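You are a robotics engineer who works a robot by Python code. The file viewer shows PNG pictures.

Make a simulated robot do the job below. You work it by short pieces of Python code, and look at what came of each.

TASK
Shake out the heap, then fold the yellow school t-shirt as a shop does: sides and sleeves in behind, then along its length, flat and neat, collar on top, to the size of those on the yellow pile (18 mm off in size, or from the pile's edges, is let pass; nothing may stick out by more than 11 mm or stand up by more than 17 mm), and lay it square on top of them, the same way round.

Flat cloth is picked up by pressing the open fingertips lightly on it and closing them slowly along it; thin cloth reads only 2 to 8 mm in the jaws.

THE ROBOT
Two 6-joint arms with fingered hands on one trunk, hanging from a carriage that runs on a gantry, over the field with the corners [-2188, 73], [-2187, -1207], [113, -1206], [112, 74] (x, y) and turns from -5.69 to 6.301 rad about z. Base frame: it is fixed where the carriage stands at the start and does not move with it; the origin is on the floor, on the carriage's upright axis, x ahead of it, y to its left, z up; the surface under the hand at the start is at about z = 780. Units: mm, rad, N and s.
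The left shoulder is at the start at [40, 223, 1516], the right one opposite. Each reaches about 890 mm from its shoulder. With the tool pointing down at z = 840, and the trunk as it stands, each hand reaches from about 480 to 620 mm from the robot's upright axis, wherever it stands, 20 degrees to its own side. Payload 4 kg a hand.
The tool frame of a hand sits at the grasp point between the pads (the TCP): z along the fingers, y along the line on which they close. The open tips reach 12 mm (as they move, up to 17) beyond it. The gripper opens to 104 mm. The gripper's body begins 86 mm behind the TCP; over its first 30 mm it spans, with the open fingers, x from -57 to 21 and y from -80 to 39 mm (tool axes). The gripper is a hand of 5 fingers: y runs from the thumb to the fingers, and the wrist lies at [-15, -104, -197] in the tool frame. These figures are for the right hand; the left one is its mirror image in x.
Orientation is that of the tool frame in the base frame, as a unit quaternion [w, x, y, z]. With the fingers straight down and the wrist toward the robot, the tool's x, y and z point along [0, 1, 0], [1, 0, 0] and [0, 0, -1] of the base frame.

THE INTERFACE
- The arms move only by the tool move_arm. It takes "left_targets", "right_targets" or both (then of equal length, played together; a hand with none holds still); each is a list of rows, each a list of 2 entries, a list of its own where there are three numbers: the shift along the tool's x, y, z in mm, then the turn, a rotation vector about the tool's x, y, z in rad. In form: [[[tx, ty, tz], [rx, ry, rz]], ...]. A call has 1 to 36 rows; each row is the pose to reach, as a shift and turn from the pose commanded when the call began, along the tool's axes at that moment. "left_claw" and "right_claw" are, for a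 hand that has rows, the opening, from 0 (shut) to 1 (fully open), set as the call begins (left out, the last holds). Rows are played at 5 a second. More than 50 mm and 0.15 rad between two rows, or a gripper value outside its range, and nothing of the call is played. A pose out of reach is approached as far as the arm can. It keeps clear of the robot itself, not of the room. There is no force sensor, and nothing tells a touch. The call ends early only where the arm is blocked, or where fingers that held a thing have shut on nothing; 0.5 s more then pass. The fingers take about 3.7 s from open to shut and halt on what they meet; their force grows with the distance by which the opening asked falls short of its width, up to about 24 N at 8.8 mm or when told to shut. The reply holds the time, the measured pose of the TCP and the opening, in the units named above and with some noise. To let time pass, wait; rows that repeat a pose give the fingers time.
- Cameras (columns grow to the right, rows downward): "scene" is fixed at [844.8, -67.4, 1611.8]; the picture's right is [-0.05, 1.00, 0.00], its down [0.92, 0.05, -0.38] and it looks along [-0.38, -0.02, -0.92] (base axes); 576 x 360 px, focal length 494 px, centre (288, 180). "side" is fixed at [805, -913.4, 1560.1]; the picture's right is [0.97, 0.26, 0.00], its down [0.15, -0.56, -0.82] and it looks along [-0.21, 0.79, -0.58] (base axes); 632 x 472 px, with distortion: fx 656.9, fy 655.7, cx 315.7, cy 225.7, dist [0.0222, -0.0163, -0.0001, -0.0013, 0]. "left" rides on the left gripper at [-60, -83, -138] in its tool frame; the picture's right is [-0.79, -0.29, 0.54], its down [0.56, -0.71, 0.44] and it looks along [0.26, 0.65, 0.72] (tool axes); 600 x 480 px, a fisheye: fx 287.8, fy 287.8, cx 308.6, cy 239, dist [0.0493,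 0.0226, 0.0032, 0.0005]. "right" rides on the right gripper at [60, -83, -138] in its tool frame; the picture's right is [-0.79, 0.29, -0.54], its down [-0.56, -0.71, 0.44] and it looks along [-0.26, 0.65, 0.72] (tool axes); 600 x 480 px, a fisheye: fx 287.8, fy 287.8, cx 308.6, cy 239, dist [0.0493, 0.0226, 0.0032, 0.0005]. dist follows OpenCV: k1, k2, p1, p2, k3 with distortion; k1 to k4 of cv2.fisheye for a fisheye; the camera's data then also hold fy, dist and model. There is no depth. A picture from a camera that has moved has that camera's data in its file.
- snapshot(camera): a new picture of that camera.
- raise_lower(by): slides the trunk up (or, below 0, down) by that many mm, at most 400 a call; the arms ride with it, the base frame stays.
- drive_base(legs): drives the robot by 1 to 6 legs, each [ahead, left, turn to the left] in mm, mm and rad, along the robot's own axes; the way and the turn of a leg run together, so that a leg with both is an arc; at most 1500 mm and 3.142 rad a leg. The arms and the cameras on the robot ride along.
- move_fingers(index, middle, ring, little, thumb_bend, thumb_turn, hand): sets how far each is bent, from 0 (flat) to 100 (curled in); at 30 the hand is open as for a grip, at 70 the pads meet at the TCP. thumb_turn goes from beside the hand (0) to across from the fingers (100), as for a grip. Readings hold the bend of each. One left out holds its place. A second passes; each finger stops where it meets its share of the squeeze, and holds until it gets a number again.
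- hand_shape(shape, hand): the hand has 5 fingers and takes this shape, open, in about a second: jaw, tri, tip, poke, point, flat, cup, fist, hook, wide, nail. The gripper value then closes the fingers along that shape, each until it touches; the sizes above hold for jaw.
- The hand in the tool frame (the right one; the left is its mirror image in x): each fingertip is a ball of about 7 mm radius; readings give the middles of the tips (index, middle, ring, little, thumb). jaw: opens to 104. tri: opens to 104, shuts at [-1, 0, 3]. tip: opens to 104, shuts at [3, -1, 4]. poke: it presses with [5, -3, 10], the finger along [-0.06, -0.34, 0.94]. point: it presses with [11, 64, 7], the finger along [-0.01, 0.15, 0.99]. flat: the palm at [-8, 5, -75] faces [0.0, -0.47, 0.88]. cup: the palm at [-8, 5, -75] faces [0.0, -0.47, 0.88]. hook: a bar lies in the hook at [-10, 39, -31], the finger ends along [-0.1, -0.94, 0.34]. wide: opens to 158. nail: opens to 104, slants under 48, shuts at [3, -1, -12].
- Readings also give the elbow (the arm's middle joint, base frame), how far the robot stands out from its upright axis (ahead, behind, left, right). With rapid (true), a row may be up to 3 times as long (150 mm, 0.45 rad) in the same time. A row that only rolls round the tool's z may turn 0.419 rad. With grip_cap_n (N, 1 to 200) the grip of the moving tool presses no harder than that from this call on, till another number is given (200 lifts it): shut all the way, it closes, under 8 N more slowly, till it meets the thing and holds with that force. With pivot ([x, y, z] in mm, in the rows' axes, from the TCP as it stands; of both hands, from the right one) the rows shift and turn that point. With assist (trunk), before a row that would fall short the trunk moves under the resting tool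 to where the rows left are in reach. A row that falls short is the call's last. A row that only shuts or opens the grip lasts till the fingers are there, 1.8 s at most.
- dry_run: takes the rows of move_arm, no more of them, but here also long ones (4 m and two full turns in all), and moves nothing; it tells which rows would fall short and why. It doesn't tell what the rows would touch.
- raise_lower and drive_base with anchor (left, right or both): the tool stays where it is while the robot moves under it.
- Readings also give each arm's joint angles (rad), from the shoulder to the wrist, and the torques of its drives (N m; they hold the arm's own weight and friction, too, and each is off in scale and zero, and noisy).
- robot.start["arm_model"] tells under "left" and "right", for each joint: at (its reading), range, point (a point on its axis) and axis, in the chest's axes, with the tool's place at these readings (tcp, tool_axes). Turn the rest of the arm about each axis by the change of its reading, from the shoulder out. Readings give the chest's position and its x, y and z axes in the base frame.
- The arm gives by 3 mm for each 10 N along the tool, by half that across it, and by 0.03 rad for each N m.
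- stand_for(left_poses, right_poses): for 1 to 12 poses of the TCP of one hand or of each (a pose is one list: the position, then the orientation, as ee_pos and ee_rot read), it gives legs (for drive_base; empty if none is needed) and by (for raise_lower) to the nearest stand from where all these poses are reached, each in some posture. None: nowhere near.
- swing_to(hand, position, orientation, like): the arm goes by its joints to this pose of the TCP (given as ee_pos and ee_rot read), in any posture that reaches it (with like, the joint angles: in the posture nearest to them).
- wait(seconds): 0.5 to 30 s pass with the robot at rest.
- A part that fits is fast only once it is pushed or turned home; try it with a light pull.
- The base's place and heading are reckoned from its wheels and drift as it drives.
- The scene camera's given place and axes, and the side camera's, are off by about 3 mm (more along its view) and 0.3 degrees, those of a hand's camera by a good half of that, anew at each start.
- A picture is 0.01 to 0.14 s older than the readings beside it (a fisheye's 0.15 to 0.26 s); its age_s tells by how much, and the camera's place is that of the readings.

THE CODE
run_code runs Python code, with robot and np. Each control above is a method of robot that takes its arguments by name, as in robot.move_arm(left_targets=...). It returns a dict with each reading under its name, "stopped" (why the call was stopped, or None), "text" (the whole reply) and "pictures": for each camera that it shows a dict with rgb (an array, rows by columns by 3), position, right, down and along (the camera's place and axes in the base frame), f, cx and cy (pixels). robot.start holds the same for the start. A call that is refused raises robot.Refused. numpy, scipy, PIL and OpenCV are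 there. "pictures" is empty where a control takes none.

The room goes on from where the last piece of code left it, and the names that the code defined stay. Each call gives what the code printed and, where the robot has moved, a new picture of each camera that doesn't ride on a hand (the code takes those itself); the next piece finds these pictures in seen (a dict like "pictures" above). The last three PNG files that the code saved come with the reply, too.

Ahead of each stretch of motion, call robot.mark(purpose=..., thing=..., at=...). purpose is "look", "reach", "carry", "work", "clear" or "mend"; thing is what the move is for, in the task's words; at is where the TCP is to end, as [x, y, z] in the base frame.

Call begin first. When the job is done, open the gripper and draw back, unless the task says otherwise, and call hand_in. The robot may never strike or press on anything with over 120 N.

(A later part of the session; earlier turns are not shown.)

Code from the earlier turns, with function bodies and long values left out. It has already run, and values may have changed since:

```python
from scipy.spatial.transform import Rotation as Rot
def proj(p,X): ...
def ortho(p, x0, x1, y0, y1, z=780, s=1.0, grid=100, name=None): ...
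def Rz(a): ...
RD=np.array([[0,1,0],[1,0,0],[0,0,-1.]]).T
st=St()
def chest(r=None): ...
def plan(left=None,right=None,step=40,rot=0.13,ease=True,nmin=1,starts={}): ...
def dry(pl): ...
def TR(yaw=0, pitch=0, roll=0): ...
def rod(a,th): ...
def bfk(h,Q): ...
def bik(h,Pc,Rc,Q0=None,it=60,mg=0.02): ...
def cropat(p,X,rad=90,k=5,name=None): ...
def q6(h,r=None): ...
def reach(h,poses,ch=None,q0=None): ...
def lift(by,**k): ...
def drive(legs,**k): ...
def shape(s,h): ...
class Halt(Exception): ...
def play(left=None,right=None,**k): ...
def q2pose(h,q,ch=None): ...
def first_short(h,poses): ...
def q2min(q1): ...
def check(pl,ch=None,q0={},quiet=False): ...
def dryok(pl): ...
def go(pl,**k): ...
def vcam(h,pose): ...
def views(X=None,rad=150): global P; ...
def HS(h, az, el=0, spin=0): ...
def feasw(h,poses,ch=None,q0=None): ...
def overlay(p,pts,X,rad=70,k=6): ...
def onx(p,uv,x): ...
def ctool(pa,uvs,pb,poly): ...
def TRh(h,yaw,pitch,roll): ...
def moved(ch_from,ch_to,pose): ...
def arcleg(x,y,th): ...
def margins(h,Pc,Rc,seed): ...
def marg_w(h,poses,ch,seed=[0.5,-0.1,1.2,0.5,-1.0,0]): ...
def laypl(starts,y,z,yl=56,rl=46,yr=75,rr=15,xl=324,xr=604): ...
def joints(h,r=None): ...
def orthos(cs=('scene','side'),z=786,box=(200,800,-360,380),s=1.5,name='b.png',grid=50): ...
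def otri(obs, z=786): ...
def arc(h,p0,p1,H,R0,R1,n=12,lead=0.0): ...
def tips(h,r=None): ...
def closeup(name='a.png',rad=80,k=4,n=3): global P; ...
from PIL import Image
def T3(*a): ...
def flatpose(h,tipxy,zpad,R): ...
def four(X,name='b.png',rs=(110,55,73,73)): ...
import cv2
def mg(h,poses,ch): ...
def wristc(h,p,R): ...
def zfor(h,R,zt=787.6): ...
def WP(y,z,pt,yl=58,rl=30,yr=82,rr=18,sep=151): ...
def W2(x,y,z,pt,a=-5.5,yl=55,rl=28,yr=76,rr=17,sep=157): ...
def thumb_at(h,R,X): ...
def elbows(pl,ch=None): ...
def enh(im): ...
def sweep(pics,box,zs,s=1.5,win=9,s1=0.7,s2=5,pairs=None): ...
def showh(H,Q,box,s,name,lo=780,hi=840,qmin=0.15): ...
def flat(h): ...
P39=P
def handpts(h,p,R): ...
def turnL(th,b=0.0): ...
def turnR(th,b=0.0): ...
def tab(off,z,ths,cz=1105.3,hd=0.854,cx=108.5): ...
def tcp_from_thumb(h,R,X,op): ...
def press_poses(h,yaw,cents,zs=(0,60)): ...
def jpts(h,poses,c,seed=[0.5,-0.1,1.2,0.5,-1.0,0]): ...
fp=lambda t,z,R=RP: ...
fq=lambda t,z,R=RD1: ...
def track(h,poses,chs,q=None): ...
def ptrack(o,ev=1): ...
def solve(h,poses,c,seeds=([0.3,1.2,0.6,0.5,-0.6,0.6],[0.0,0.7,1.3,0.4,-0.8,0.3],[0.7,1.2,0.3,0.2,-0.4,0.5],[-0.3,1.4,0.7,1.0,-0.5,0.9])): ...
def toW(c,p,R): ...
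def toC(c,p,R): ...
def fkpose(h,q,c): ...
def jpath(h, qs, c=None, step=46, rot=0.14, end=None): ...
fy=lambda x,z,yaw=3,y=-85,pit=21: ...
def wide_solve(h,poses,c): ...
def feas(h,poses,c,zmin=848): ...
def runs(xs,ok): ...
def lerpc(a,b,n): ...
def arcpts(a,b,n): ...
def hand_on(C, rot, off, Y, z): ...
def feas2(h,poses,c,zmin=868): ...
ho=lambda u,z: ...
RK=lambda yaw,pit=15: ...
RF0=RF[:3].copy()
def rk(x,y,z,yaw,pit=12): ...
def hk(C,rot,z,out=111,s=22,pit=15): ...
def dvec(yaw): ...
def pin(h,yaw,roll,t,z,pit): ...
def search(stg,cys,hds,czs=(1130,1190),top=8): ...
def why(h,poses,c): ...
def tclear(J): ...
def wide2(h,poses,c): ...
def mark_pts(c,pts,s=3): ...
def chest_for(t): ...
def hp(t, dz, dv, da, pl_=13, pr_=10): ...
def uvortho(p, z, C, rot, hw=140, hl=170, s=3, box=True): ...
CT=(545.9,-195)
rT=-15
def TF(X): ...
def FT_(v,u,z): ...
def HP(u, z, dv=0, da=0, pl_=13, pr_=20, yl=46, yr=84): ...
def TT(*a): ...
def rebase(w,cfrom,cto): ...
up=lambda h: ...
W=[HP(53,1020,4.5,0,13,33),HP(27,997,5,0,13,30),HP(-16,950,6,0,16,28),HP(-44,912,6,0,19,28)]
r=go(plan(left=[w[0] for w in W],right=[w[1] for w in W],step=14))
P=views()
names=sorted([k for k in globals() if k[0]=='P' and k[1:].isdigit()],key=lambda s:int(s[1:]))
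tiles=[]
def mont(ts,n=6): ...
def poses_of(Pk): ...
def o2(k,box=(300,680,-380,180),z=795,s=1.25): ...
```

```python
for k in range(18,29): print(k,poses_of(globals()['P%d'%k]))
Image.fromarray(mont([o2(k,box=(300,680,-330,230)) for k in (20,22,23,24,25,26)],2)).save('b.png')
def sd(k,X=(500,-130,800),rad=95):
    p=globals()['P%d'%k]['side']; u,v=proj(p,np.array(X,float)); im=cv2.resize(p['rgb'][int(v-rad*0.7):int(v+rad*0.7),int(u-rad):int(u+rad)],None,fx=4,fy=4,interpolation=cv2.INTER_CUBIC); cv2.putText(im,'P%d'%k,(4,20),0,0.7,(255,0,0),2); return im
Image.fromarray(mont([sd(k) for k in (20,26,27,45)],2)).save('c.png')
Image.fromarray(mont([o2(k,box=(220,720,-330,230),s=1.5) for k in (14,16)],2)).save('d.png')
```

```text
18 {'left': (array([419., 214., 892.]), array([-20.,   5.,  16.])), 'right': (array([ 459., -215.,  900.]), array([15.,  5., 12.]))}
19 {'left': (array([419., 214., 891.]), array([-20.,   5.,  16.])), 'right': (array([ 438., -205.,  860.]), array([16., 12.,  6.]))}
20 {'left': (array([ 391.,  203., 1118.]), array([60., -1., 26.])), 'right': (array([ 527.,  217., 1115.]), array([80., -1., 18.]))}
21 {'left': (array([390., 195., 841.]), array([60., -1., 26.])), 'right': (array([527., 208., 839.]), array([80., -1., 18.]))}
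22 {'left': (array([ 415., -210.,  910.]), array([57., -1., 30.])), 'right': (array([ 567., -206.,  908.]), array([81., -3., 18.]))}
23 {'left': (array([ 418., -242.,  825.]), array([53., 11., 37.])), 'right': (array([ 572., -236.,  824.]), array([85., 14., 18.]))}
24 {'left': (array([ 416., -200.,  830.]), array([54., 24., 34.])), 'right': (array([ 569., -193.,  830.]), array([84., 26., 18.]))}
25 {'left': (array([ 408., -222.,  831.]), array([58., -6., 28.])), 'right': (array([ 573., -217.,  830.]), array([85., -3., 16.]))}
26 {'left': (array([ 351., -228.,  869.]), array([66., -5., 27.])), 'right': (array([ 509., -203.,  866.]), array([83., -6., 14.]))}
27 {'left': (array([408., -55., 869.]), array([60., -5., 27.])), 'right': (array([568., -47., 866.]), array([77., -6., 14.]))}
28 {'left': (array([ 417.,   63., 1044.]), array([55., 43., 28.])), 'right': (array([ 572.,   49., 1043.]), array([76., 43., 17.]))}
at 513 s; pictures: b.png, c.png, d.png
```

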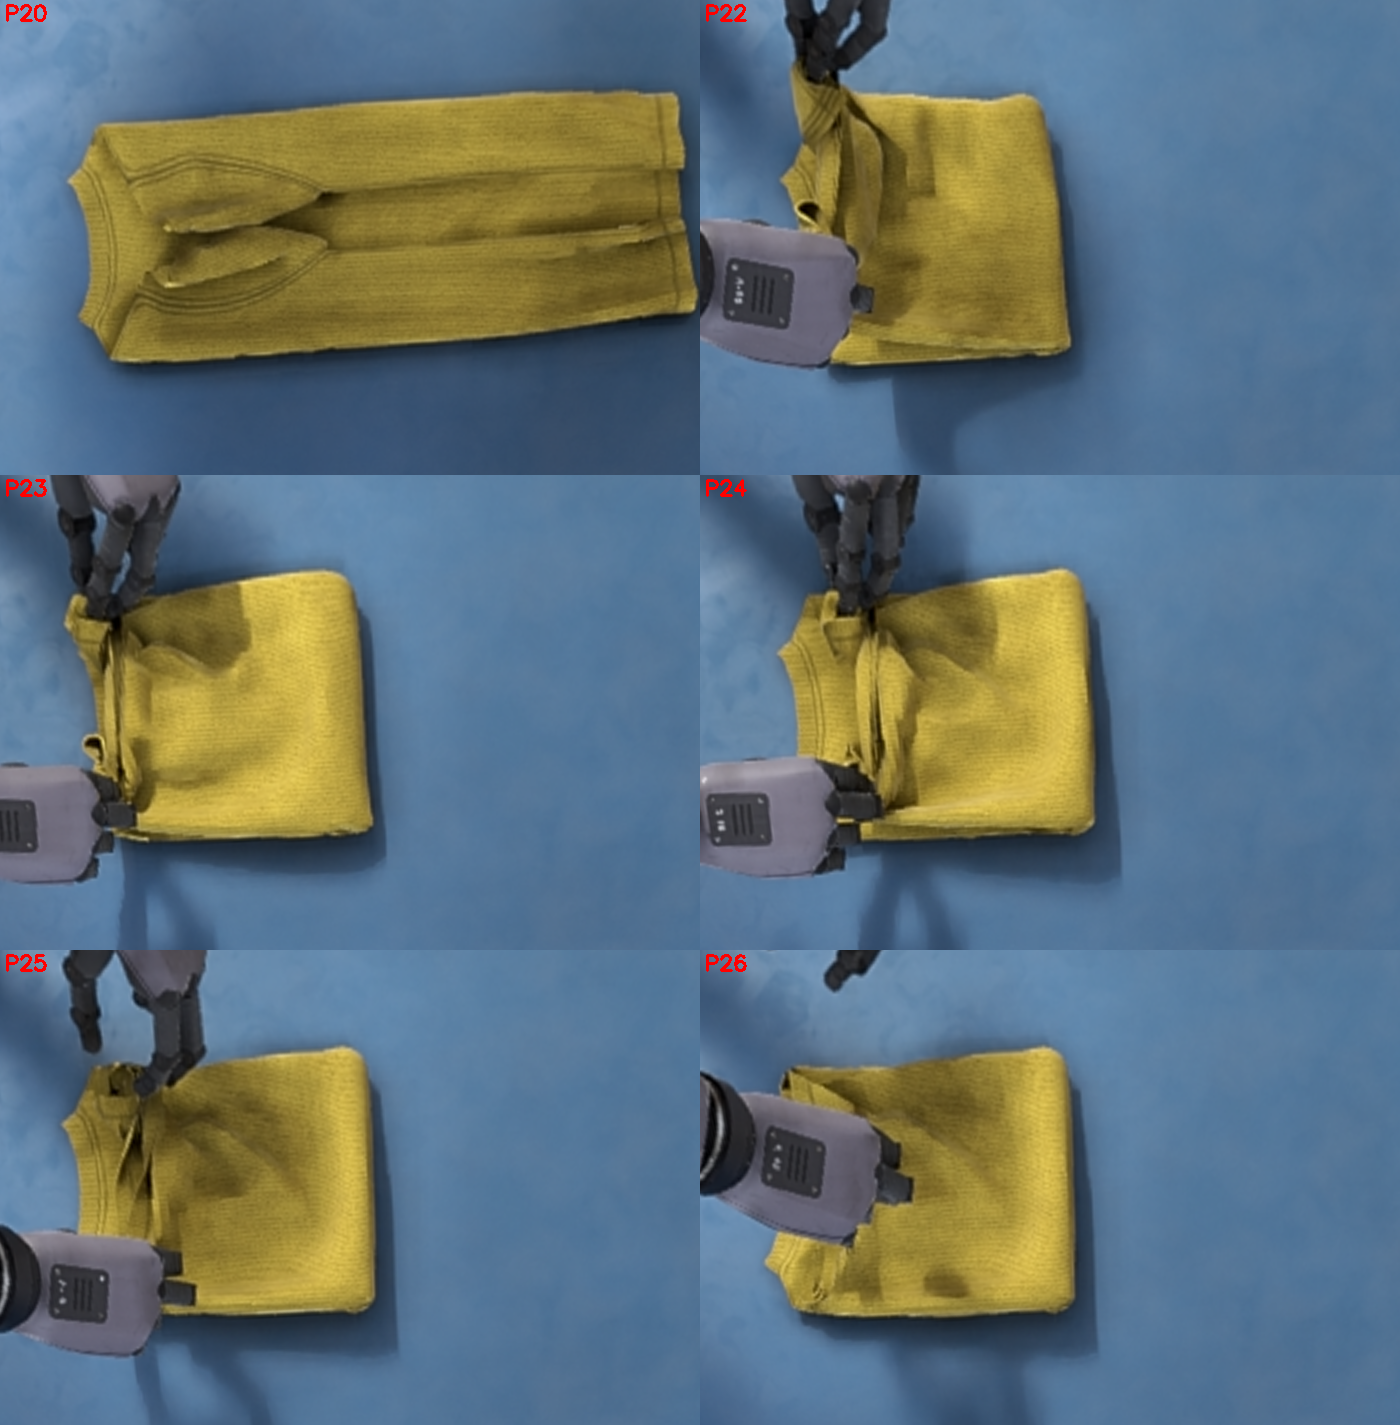

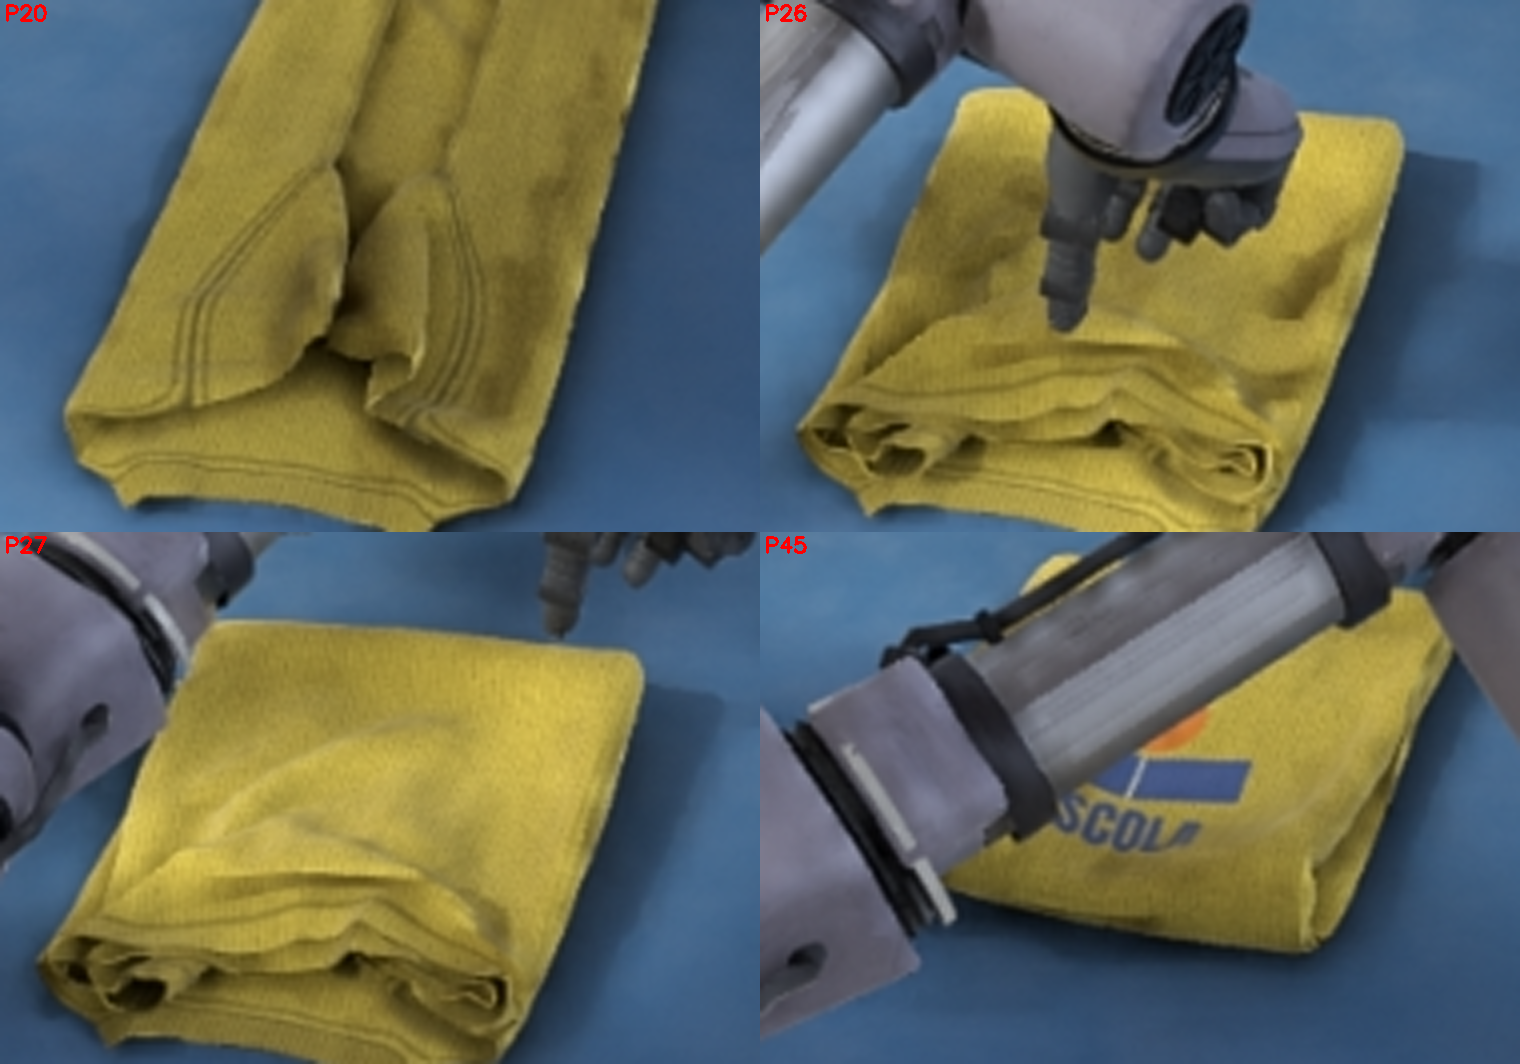

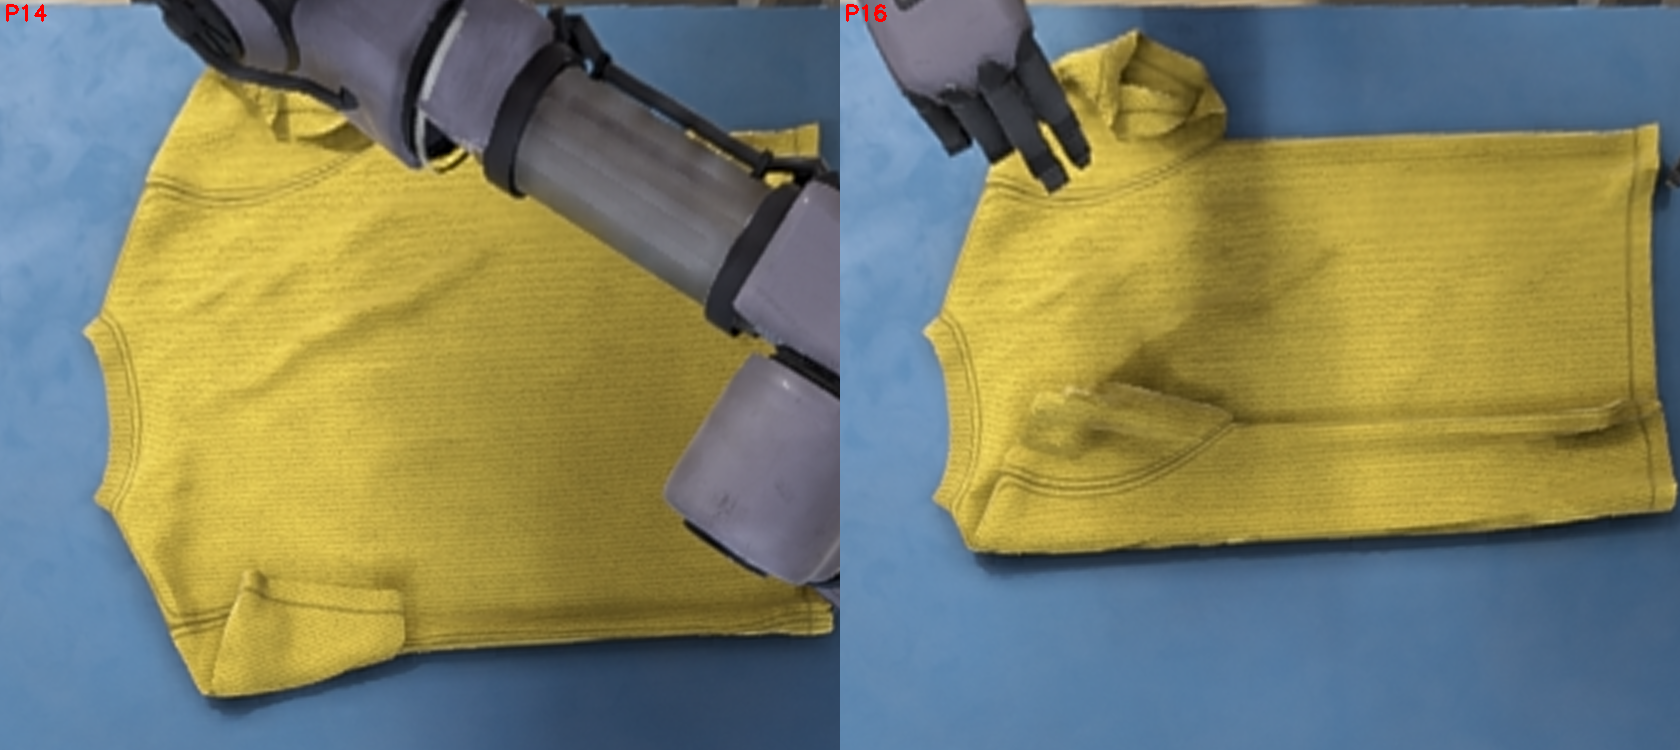

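```python
print(RF0)
RFR=np.array(RF0)*[-1,1,1]
def rkr(x,y,z,yaw,pit=12):
    R=TRh('right',yaw-3.6,pit,4.5); return (np.array([x,y,z],float)-R@RFR[1],R)
p,R=rkr(0,0,800,90); print((RFR@R.T+p).round(1))
p,R=rk(0,0,800,90); print((np.array(RF0)@R.T+p).round(1))
def pile_pt(C,rot,v,u): return np.array(C)+(Rz(np.radians(rot))@np.array([v,u,0.]))[:2]
C2=np.array([570,-25.]); r2=-4.5
pushw=[]
for s_,u_,z_ in [(0,-160,870),(0,-152,803),(0,-130,803),(0.18,-130,801),(0.45,-130,800),(0.75,-130,800),(1,-130,800)]:
    Cc=np.array(CT)+(C2-np.array(CT))*s_+np.array([8,0])*np.sin(np.pi*s_); rr=-15+(r2+15)*max(0,(s_-0.18)/0.82)
    t=pile_pt(Cc,rr,2,u_); pushw.append(rkr(t[0],t[1],z_,90+rr,14))
m,Q,J=feas2('right',pushw,chest()); print(m.round(2)); print(Q.round(2)); print(J[:,2].round(),J[:,4].round())
Wl=[HP(-62,888,6,0,20,28),HP(-76,864,6,0,20,26),HP(-82,848,6,0,20,24)]
print(feas2('left',[w[0] for w in Wl],chest())[0],feas2('right',[w[1] for w in Wl],chest())[0])
lw=[(FT_(-75,-90,890),TRh('left',46,20,39)),(FT_(-130,-20,945),TRh('left',46,13,39))]
print(feas2('left',lw,chest())[0])
```

```text
[[-11.   58.9   2.6]
 [ 10.   59.3   4.2]
 [ 30.6  62.2  -0.4]]
[[-20.8   0.2 803.1]
 [  0.    0.  800. ]
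 [ 21.    0.9 803.5]]
[[ 20.8   0.2 803.1]
 [  0.   -0.  800. ]
 [-21.    0.9 803.5]]
[-1.  -1.  -1.  -1.  -1.  -0.1 -1. ]
[[ 0.14 -0.38  1.82 -0.04 -1.2  -0.55]
 [ 0.12 -0.38  1.63  0.04 -0.99 -0.55]
 [ 0.18 -0.38  1.54  0.02 -0.95 -0.52]
 [ 0.27 -0.38  1.4   0.01 -0.89 -0.47]
 [ 0.44 -0.38  1.16  0.09 -0.83 -0.48]
 [ 0.68 -0.35  0.8   0.2  -0.71 -0.53]
 [ 0.96 -0.32  0.3   0.35 -0.51 -0.62]]
[[ 233. -750.  953.]
 [ 229. -755.  952.]
 [ 242. -741.  956.]
 [ 261. -721.  965.]
 [ 295. -685.  990.]
 [ 344. -647. 1032.]
 [ 390. -609. 1103.]] [[ 494. -584. 1019.]
 [ 481. -563.  953.]
 [ 488. -542.  953.]
 [ 496. -510.  950.]
 [ 510. -454.  954.]
 [ 534. -404.  955.]
 [ 551. -374.  960.]]
[0.208 0.138 0.118] [0.168 0.174 0.176]
[0.126 0.469]
at 513 s; pictures: none, as the robot has not moved
```

```python
res=[]
for hd in range(55,90,5):
    for y in range(-860,-640,30):
        for x in (112,70,30):
            c=(x,y,1265,np.radians(hd)); m,Q,J=feas2('right',pushw,c); res.append((round(m.min(),2),x,y,hd,m.round(2)))
res.sort(key=lambda r:-r[0])
for r_ in res[:10]: print(r_)
print([r_ for r_ in res if r_[3]<=65][:6])
```

```text
(np.float64(0.48), 30, -800, 75, array([0.48, 0.61, 0.61, 0.59, 0.58, 0.54, 0.49]))
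(np.float64(0.46), 30, -770, 70, array([0.46, 0.56, 0.54, 0.52, 0.54, 0.54, 0.53]))
(np.float64(0.46), 70, -830, 80, array([0.46, 0.58, 0.58, 0.57, 0.57, 0.53, 0.48]))
(np.float64(0.46), 112, -860, 85, array([0.46, 0.53, 0.53, 0.54, 0.56, 0.51, 0.46]))
(np.float64(0.45), 30, -800, 70, array([0.54, 0.51, 0.5 , 0.48, 0.5 , 0.51, 0.45]))
(np.float64(0.45), 70, -830, 75, array([0.48, 0.47, 0.46, 0.46, 0.49, 0.51, 0.45]))
(np.float64(0.45), 30, -830, 80, array([0.51, 0.57, 0.58, 0.57, 0.54, 0.5 , 0.45]))
(np.float64(0.45), 30, -830, 85, array([0.47, 0.51, 0.52, 0.52, 0.5 , 0.48, 0.45]))
(np.float64(0.44), 30, -740, 65, array([0.44, 0.49, 0.47, 0.45, 0.47, 0.47, 0.47]))
(np.float64(0.43), 70, -800, 75, array([0.43, 0.5 , 0.49, 0.48, 0.52, 0.54, 0.52]))
[(np.float64(0.44), 30, -740, 65, array([0.44, 0.49, 0.47, 0.45, 0.47, 0.47, 0.47])), (np.float64(0.41), 30, -770, 65, array([0.46, 0.44, 0.43, 0.41, 0.43, 0.44, 0.44])), (np.float64(0.39), 30, -710, 60, array([0.42, 0.43, 0.41, 0.39, 0.4 , 0.41, 0.4 ])), (np.float64(0.36), 30, -710, 65, array([0.36, 0.55, 0.52, 0.5 , 0.51, 0.51, 0.5 ])), (np.float64(0.35), 30, -740, 60, array([0.38, 0.38, 0.36, 0.35, 0.37, 0.38, 0.38])), (np.float64(0.34), 30, -680, 60, array([0.34, 0.49, 0.47, 0.43, 0.45, 0.44, 0.43]))]
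at 513 s; pictures: none, as the robot has not moved
```

```python
robot.mark(purpose='carry',thing='folded yellow t-shirt onto the yellow pile',at=[float(x) for x in Wl[-1][1][0]])
r=go(plan(left=[w[0] for w in Wl],right=[w[1] for w in Wl],step=13))
P=views(); P72=P
Image.fromarray(np.hstack([uvortho(P[c],z,CT,rT,hl=190) for c,z in (('scene',840),('side',830))])).save('b.png')
cropat(P['side'],(570,-200,840),rad=110,k=6,name='d.png')
```

```text
left n 7 maxerr 0.0  body 0.04@6 lim 0.24 |q5| 0.84 dq 0.03 elb y<-500 z>948 wr y<-241 z>948 end [ 0.29 -0.16  1.51  0.59 -0.84 -0.11]
right n 7 maxerr 0.0  body 0.06@5 lim 0.16 |q5| 0.86 dq 0.03 elb y<-666 z>1001 wr y<-440 z>985 end [ 0.58 -0.23  1.14  0.46 -0.86 -0.76]
t 514.7 stopped None chest [  85.5   -769.2   1265.1      0.818]
  left [ 465.6 -262.9  850. ] err [0.2 0.6 1. ] rot err 0.006 w 0.0 q [ 0.29 -0.16  0.    1.51  0.59 -0.85 -0.1 ] elb [77.0, -532.0, 949.0]
  right [ 594.3 -286.7  847.9] err [0.2 0.9 0.9] rot err 0.005 w 0.8 q [ 0.58 -0.23  0.    1.14  0.46 -0.85 -0.76] elb [362.0, -687.0, 1001.0]
at 515 s; pictures: scene, side, a.png, b.png, d.png
```

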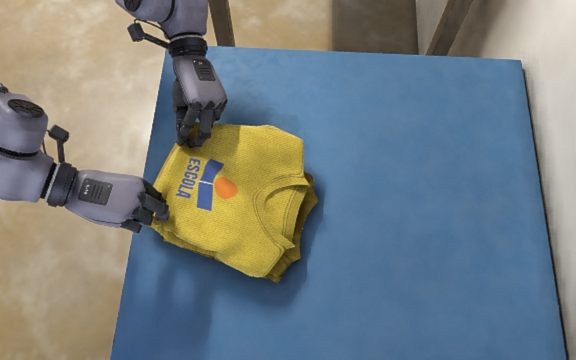

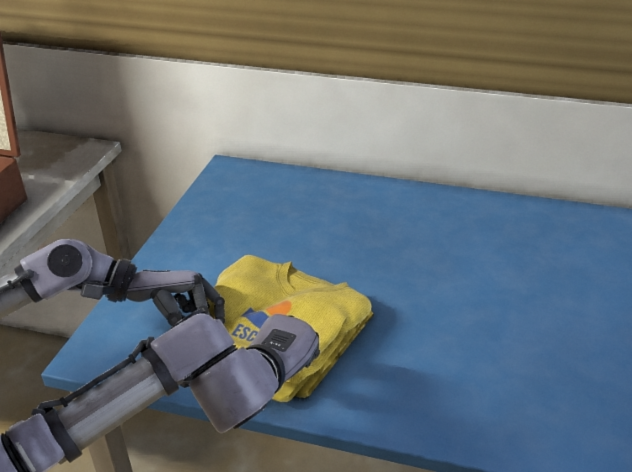

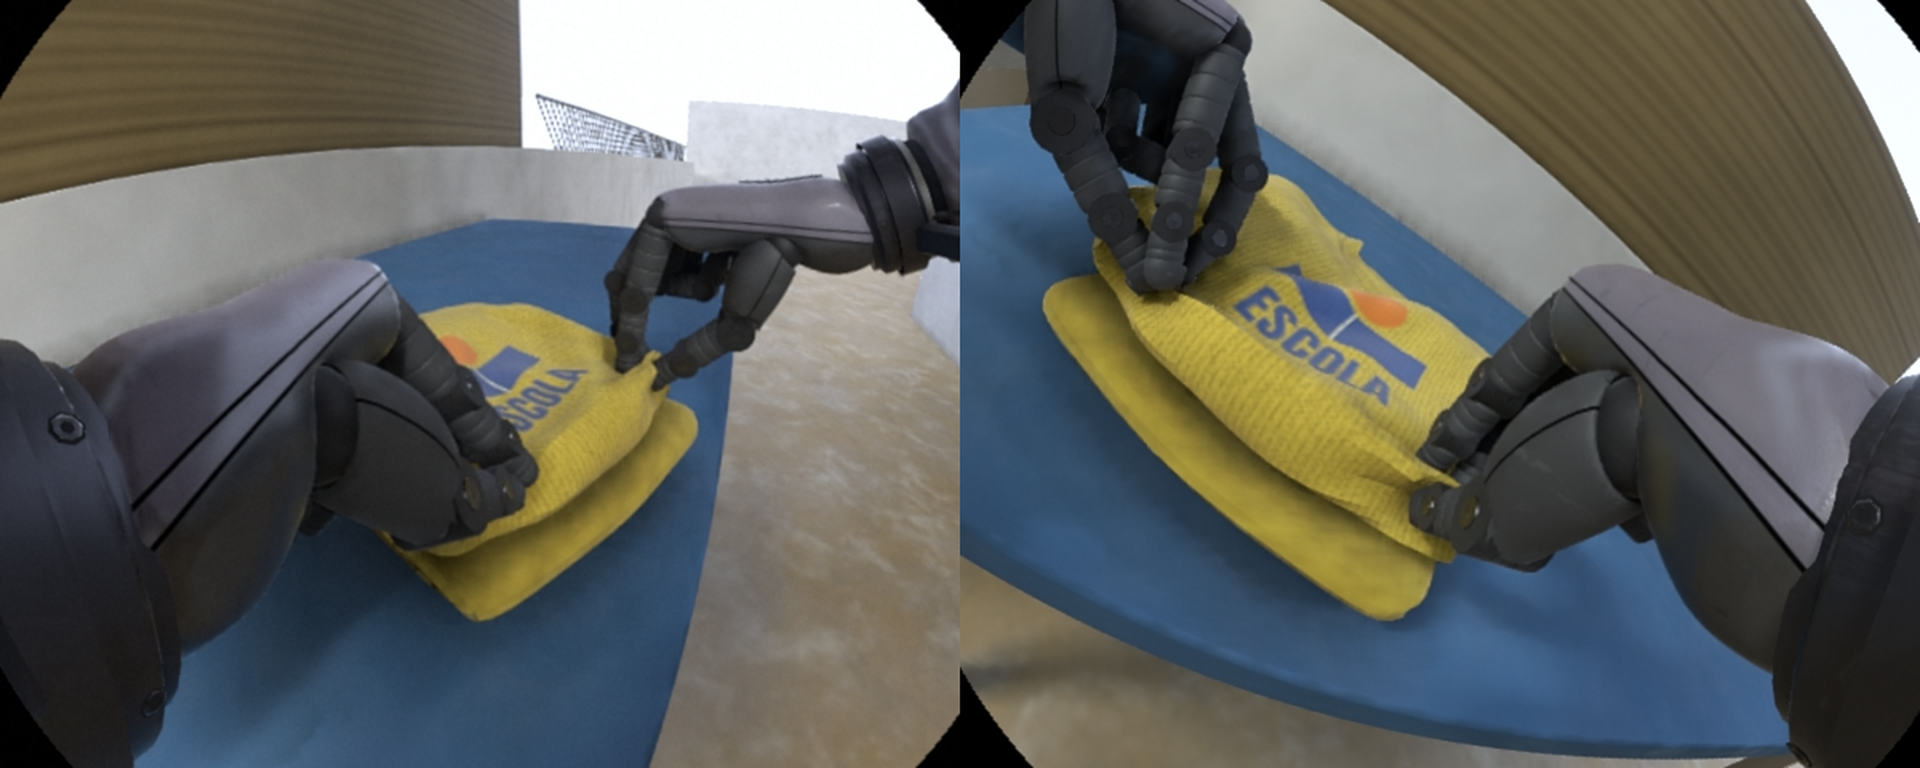

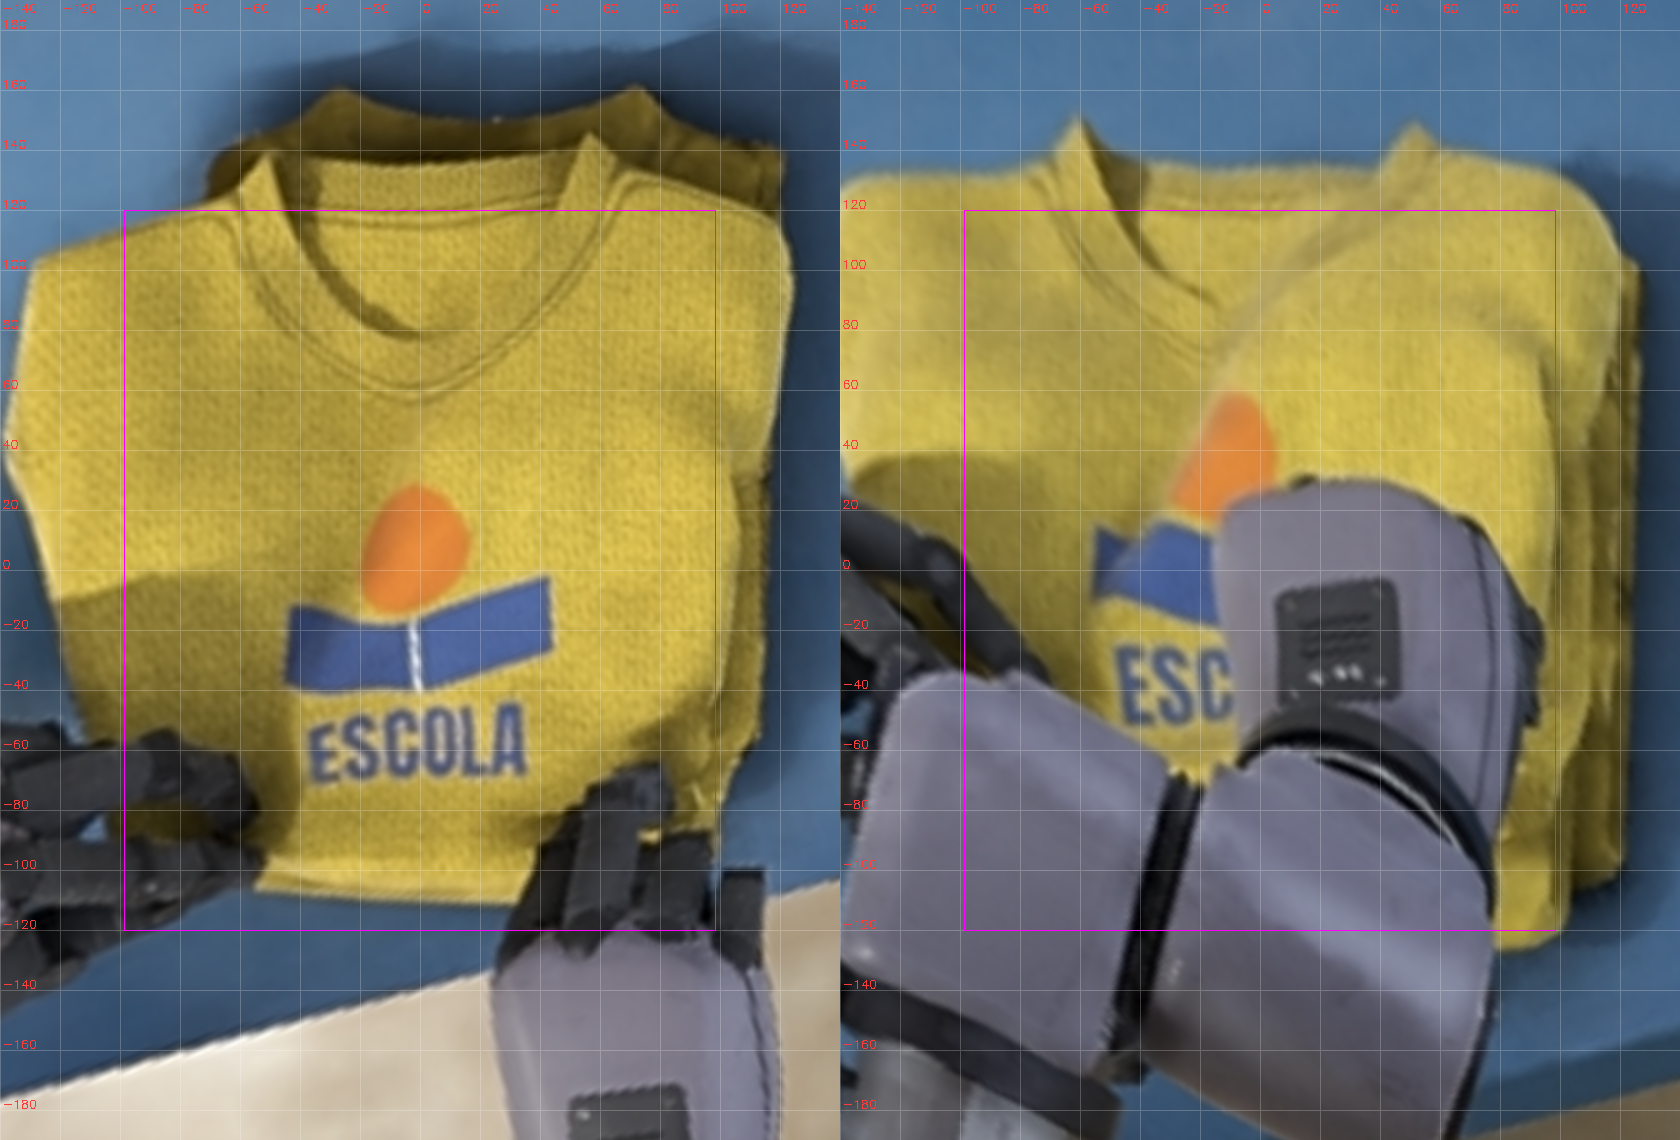

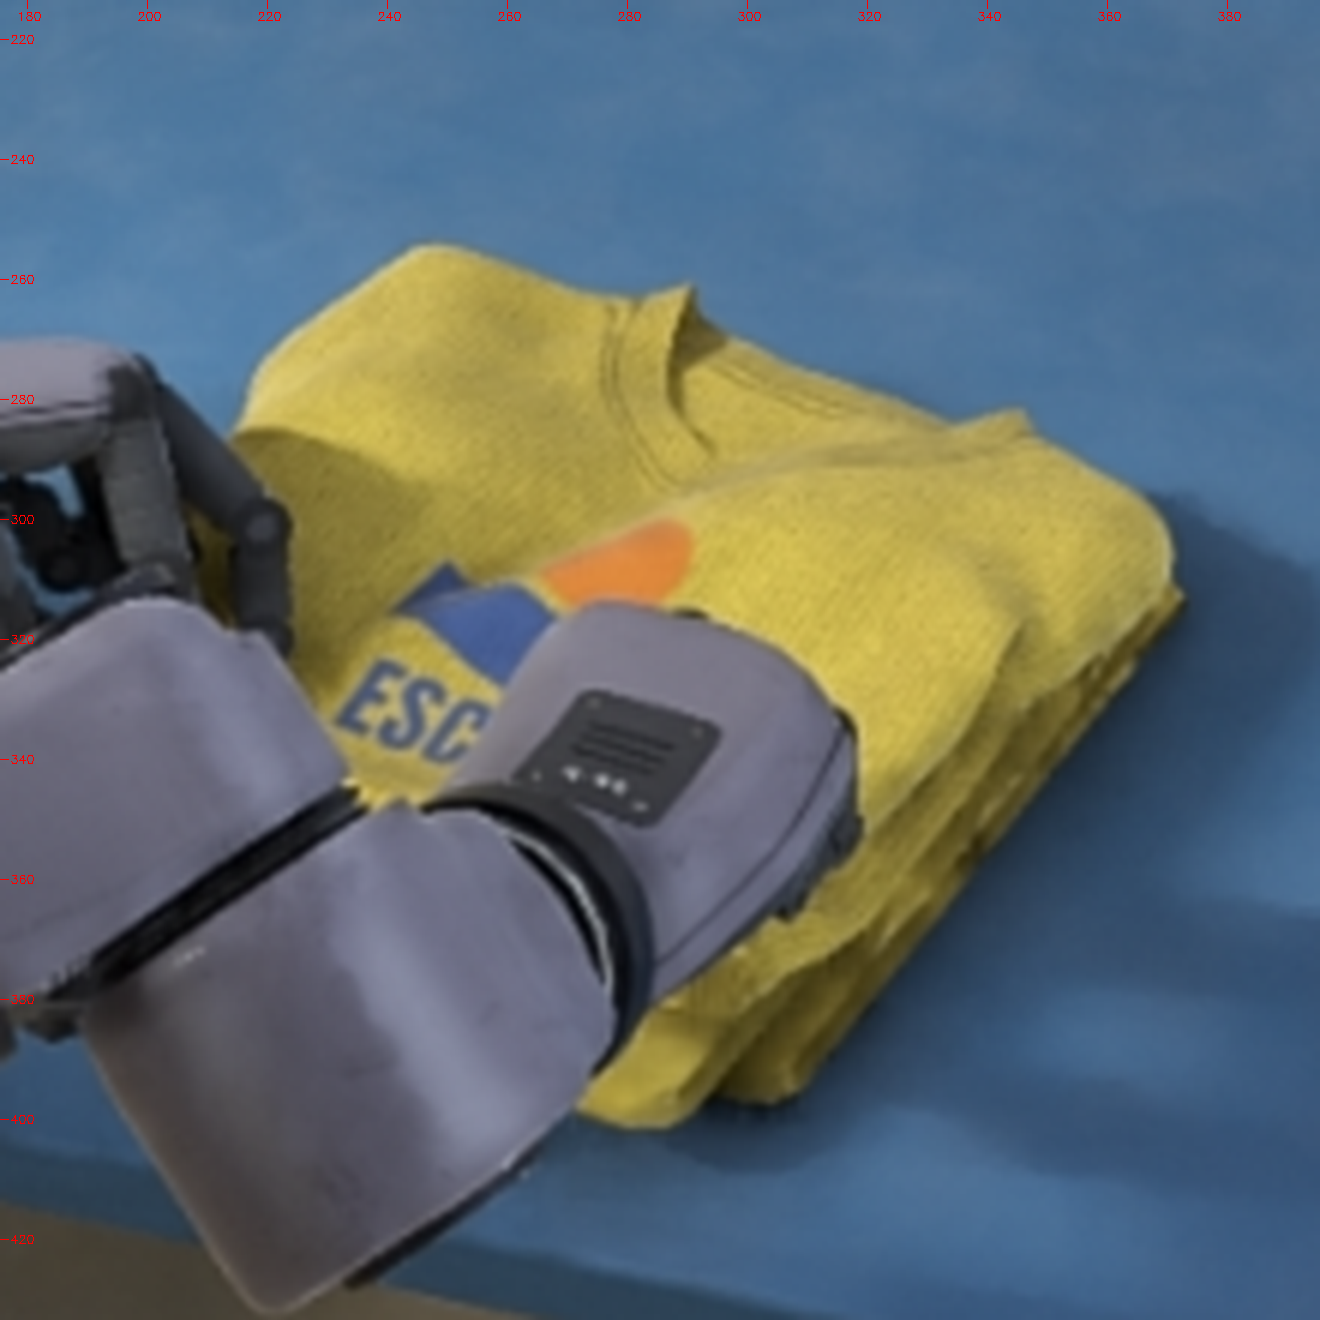

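```python
robot.mark(purpose='clear',thing='yellow t-shirt',at=[float(x) for x in FT_(60,-85,915)])
L0,R0=st.cmd['left'],st.cmd['right']
pl=plan(left=[(L0[0]+[0,0,2],L0[1])],right=[(R0[0]+[0,0,2],R0[1])],nmin=3,ease=False)
pl2=plan(left=[(L0[0]+[-4,6,30],L0[1]),(FT_(-105,-45,930),TRh('left',46,15,39))],right=[(R0[0]+[0,0,30],R0[1]),(FT_(75,-80,915),TRh('right',78,22,0))],step=22,starts={'left':pl['left'][-1],'right':pl['right'][-1]})
pl={h:pl[h]+pl2[h] for h in pl}
r=go(pl,lc=0.25,rc=0.25)
P=views(); P73=P
Image.fromarray(np.hstack([uvortho(P[c],z,CT,rT,hl=190) for c,z in (('scene',840),('side',830))])).save('b.png')
# stances for the unfolding pinch
def PU(C,rot,v,u,z): return np.r_[pile_pt(C,rot,v,u),z]
res=[]
for hd in range(44,72,4):
  for y in range(-600,-400,25):
    for z in (1200,1265):
        c=(112,y,z,np.radians(hd))
        ml=feas2('left',[(PU(C2,r2,-88,112,zz),TRh('left',60,10,30)) for zz in (845,900,1000)],c)[0]
        mr=feas2('right',[(PU(C2,r2,88,118,zz),TRh('right',82,10,8)) for zz in (845,900,1000)],c)[0]
        res.append((round(min(ml.min(),mr.min()),2),y,z,hd,ml.round(2),mr.round(2)))
res.sort(key=lambda r:-r[0])
for r_ in res[:8]: print(r_)
```

```text
left n 9 maxerr 0.0  body 0.04@3 lim 0.24 |q5| 0.84 dq 0.07 elb y<-474 z>948 wr y<-216 z>949 end [ 0.41 -0.02  1.64  0.59 -1.1   0.13]
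right n 9 maxerr 0.0  body -0.01@8 lim 0.11 |q5| 0.86 dq 0.08 elb y<-673 z>1001 wr y<-462 z>985 end [ 0.59 -0.29  1.33  0.22 -1.   -0.53]
t 517.7 stopped None chest [  85.6   -769.3   1265.       0.818]
  left [ 433.  -210.6  930.6] err [0.2 0.7 0.6] rot err 0.002 w 26.6 q [ 0.41 -0.02  0.    1.64  0.59 -1.1   0.13] elb [68.0, -473.0, 961.0]
  right [ 597.6 -291.7  915.2] err [-0.  -0.   0.2] rot err 0.004 w 26.6 q [ 0.59 -0.3   0.    1.33  0.21 -1.   -0.53] elb [344.0, -673.0, 1007.0]
(np.float64(-1.0), -600, 1200, 44, array([0.45, 0.45, 0.45]), array([-1., -1., -1.]))
(np.float64(-1.0), -600, 1265, 44, array([0.45, 0.45, 0.45]), array([-1., -1., -1.]))
(np.float64(-1.0), -575, 1200, 44, array([0.41, 0.41, 0.41]), array([-1., -1., -1.]))
(np.float64(-1.0), -575, 1265, 44, array([0.41, 0.41, 0.41]), array([-1., -1., -1.]))
(np.float64(-1.0), -550, 1200, 44, array([0.37, 0.37, 0.37]), array([-1., -1., -1.]))
(np.float64(-1.0), -550, 1265, 44, array([0.38, 0.37, 0.37]), array([-1., -1., -1.]))
(np.float64(-1.0), -525, 1200, 44, array([0.33, 0.32, 0.32]), array([-1., -1., -1.]))
(np.float64(-1.0), -525, 1265, 44, array([0.34, 0.33, 0.32]), array([-1., -1., -1.]))
at 518 s; pictures: scene, side, a.png, b.png
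```

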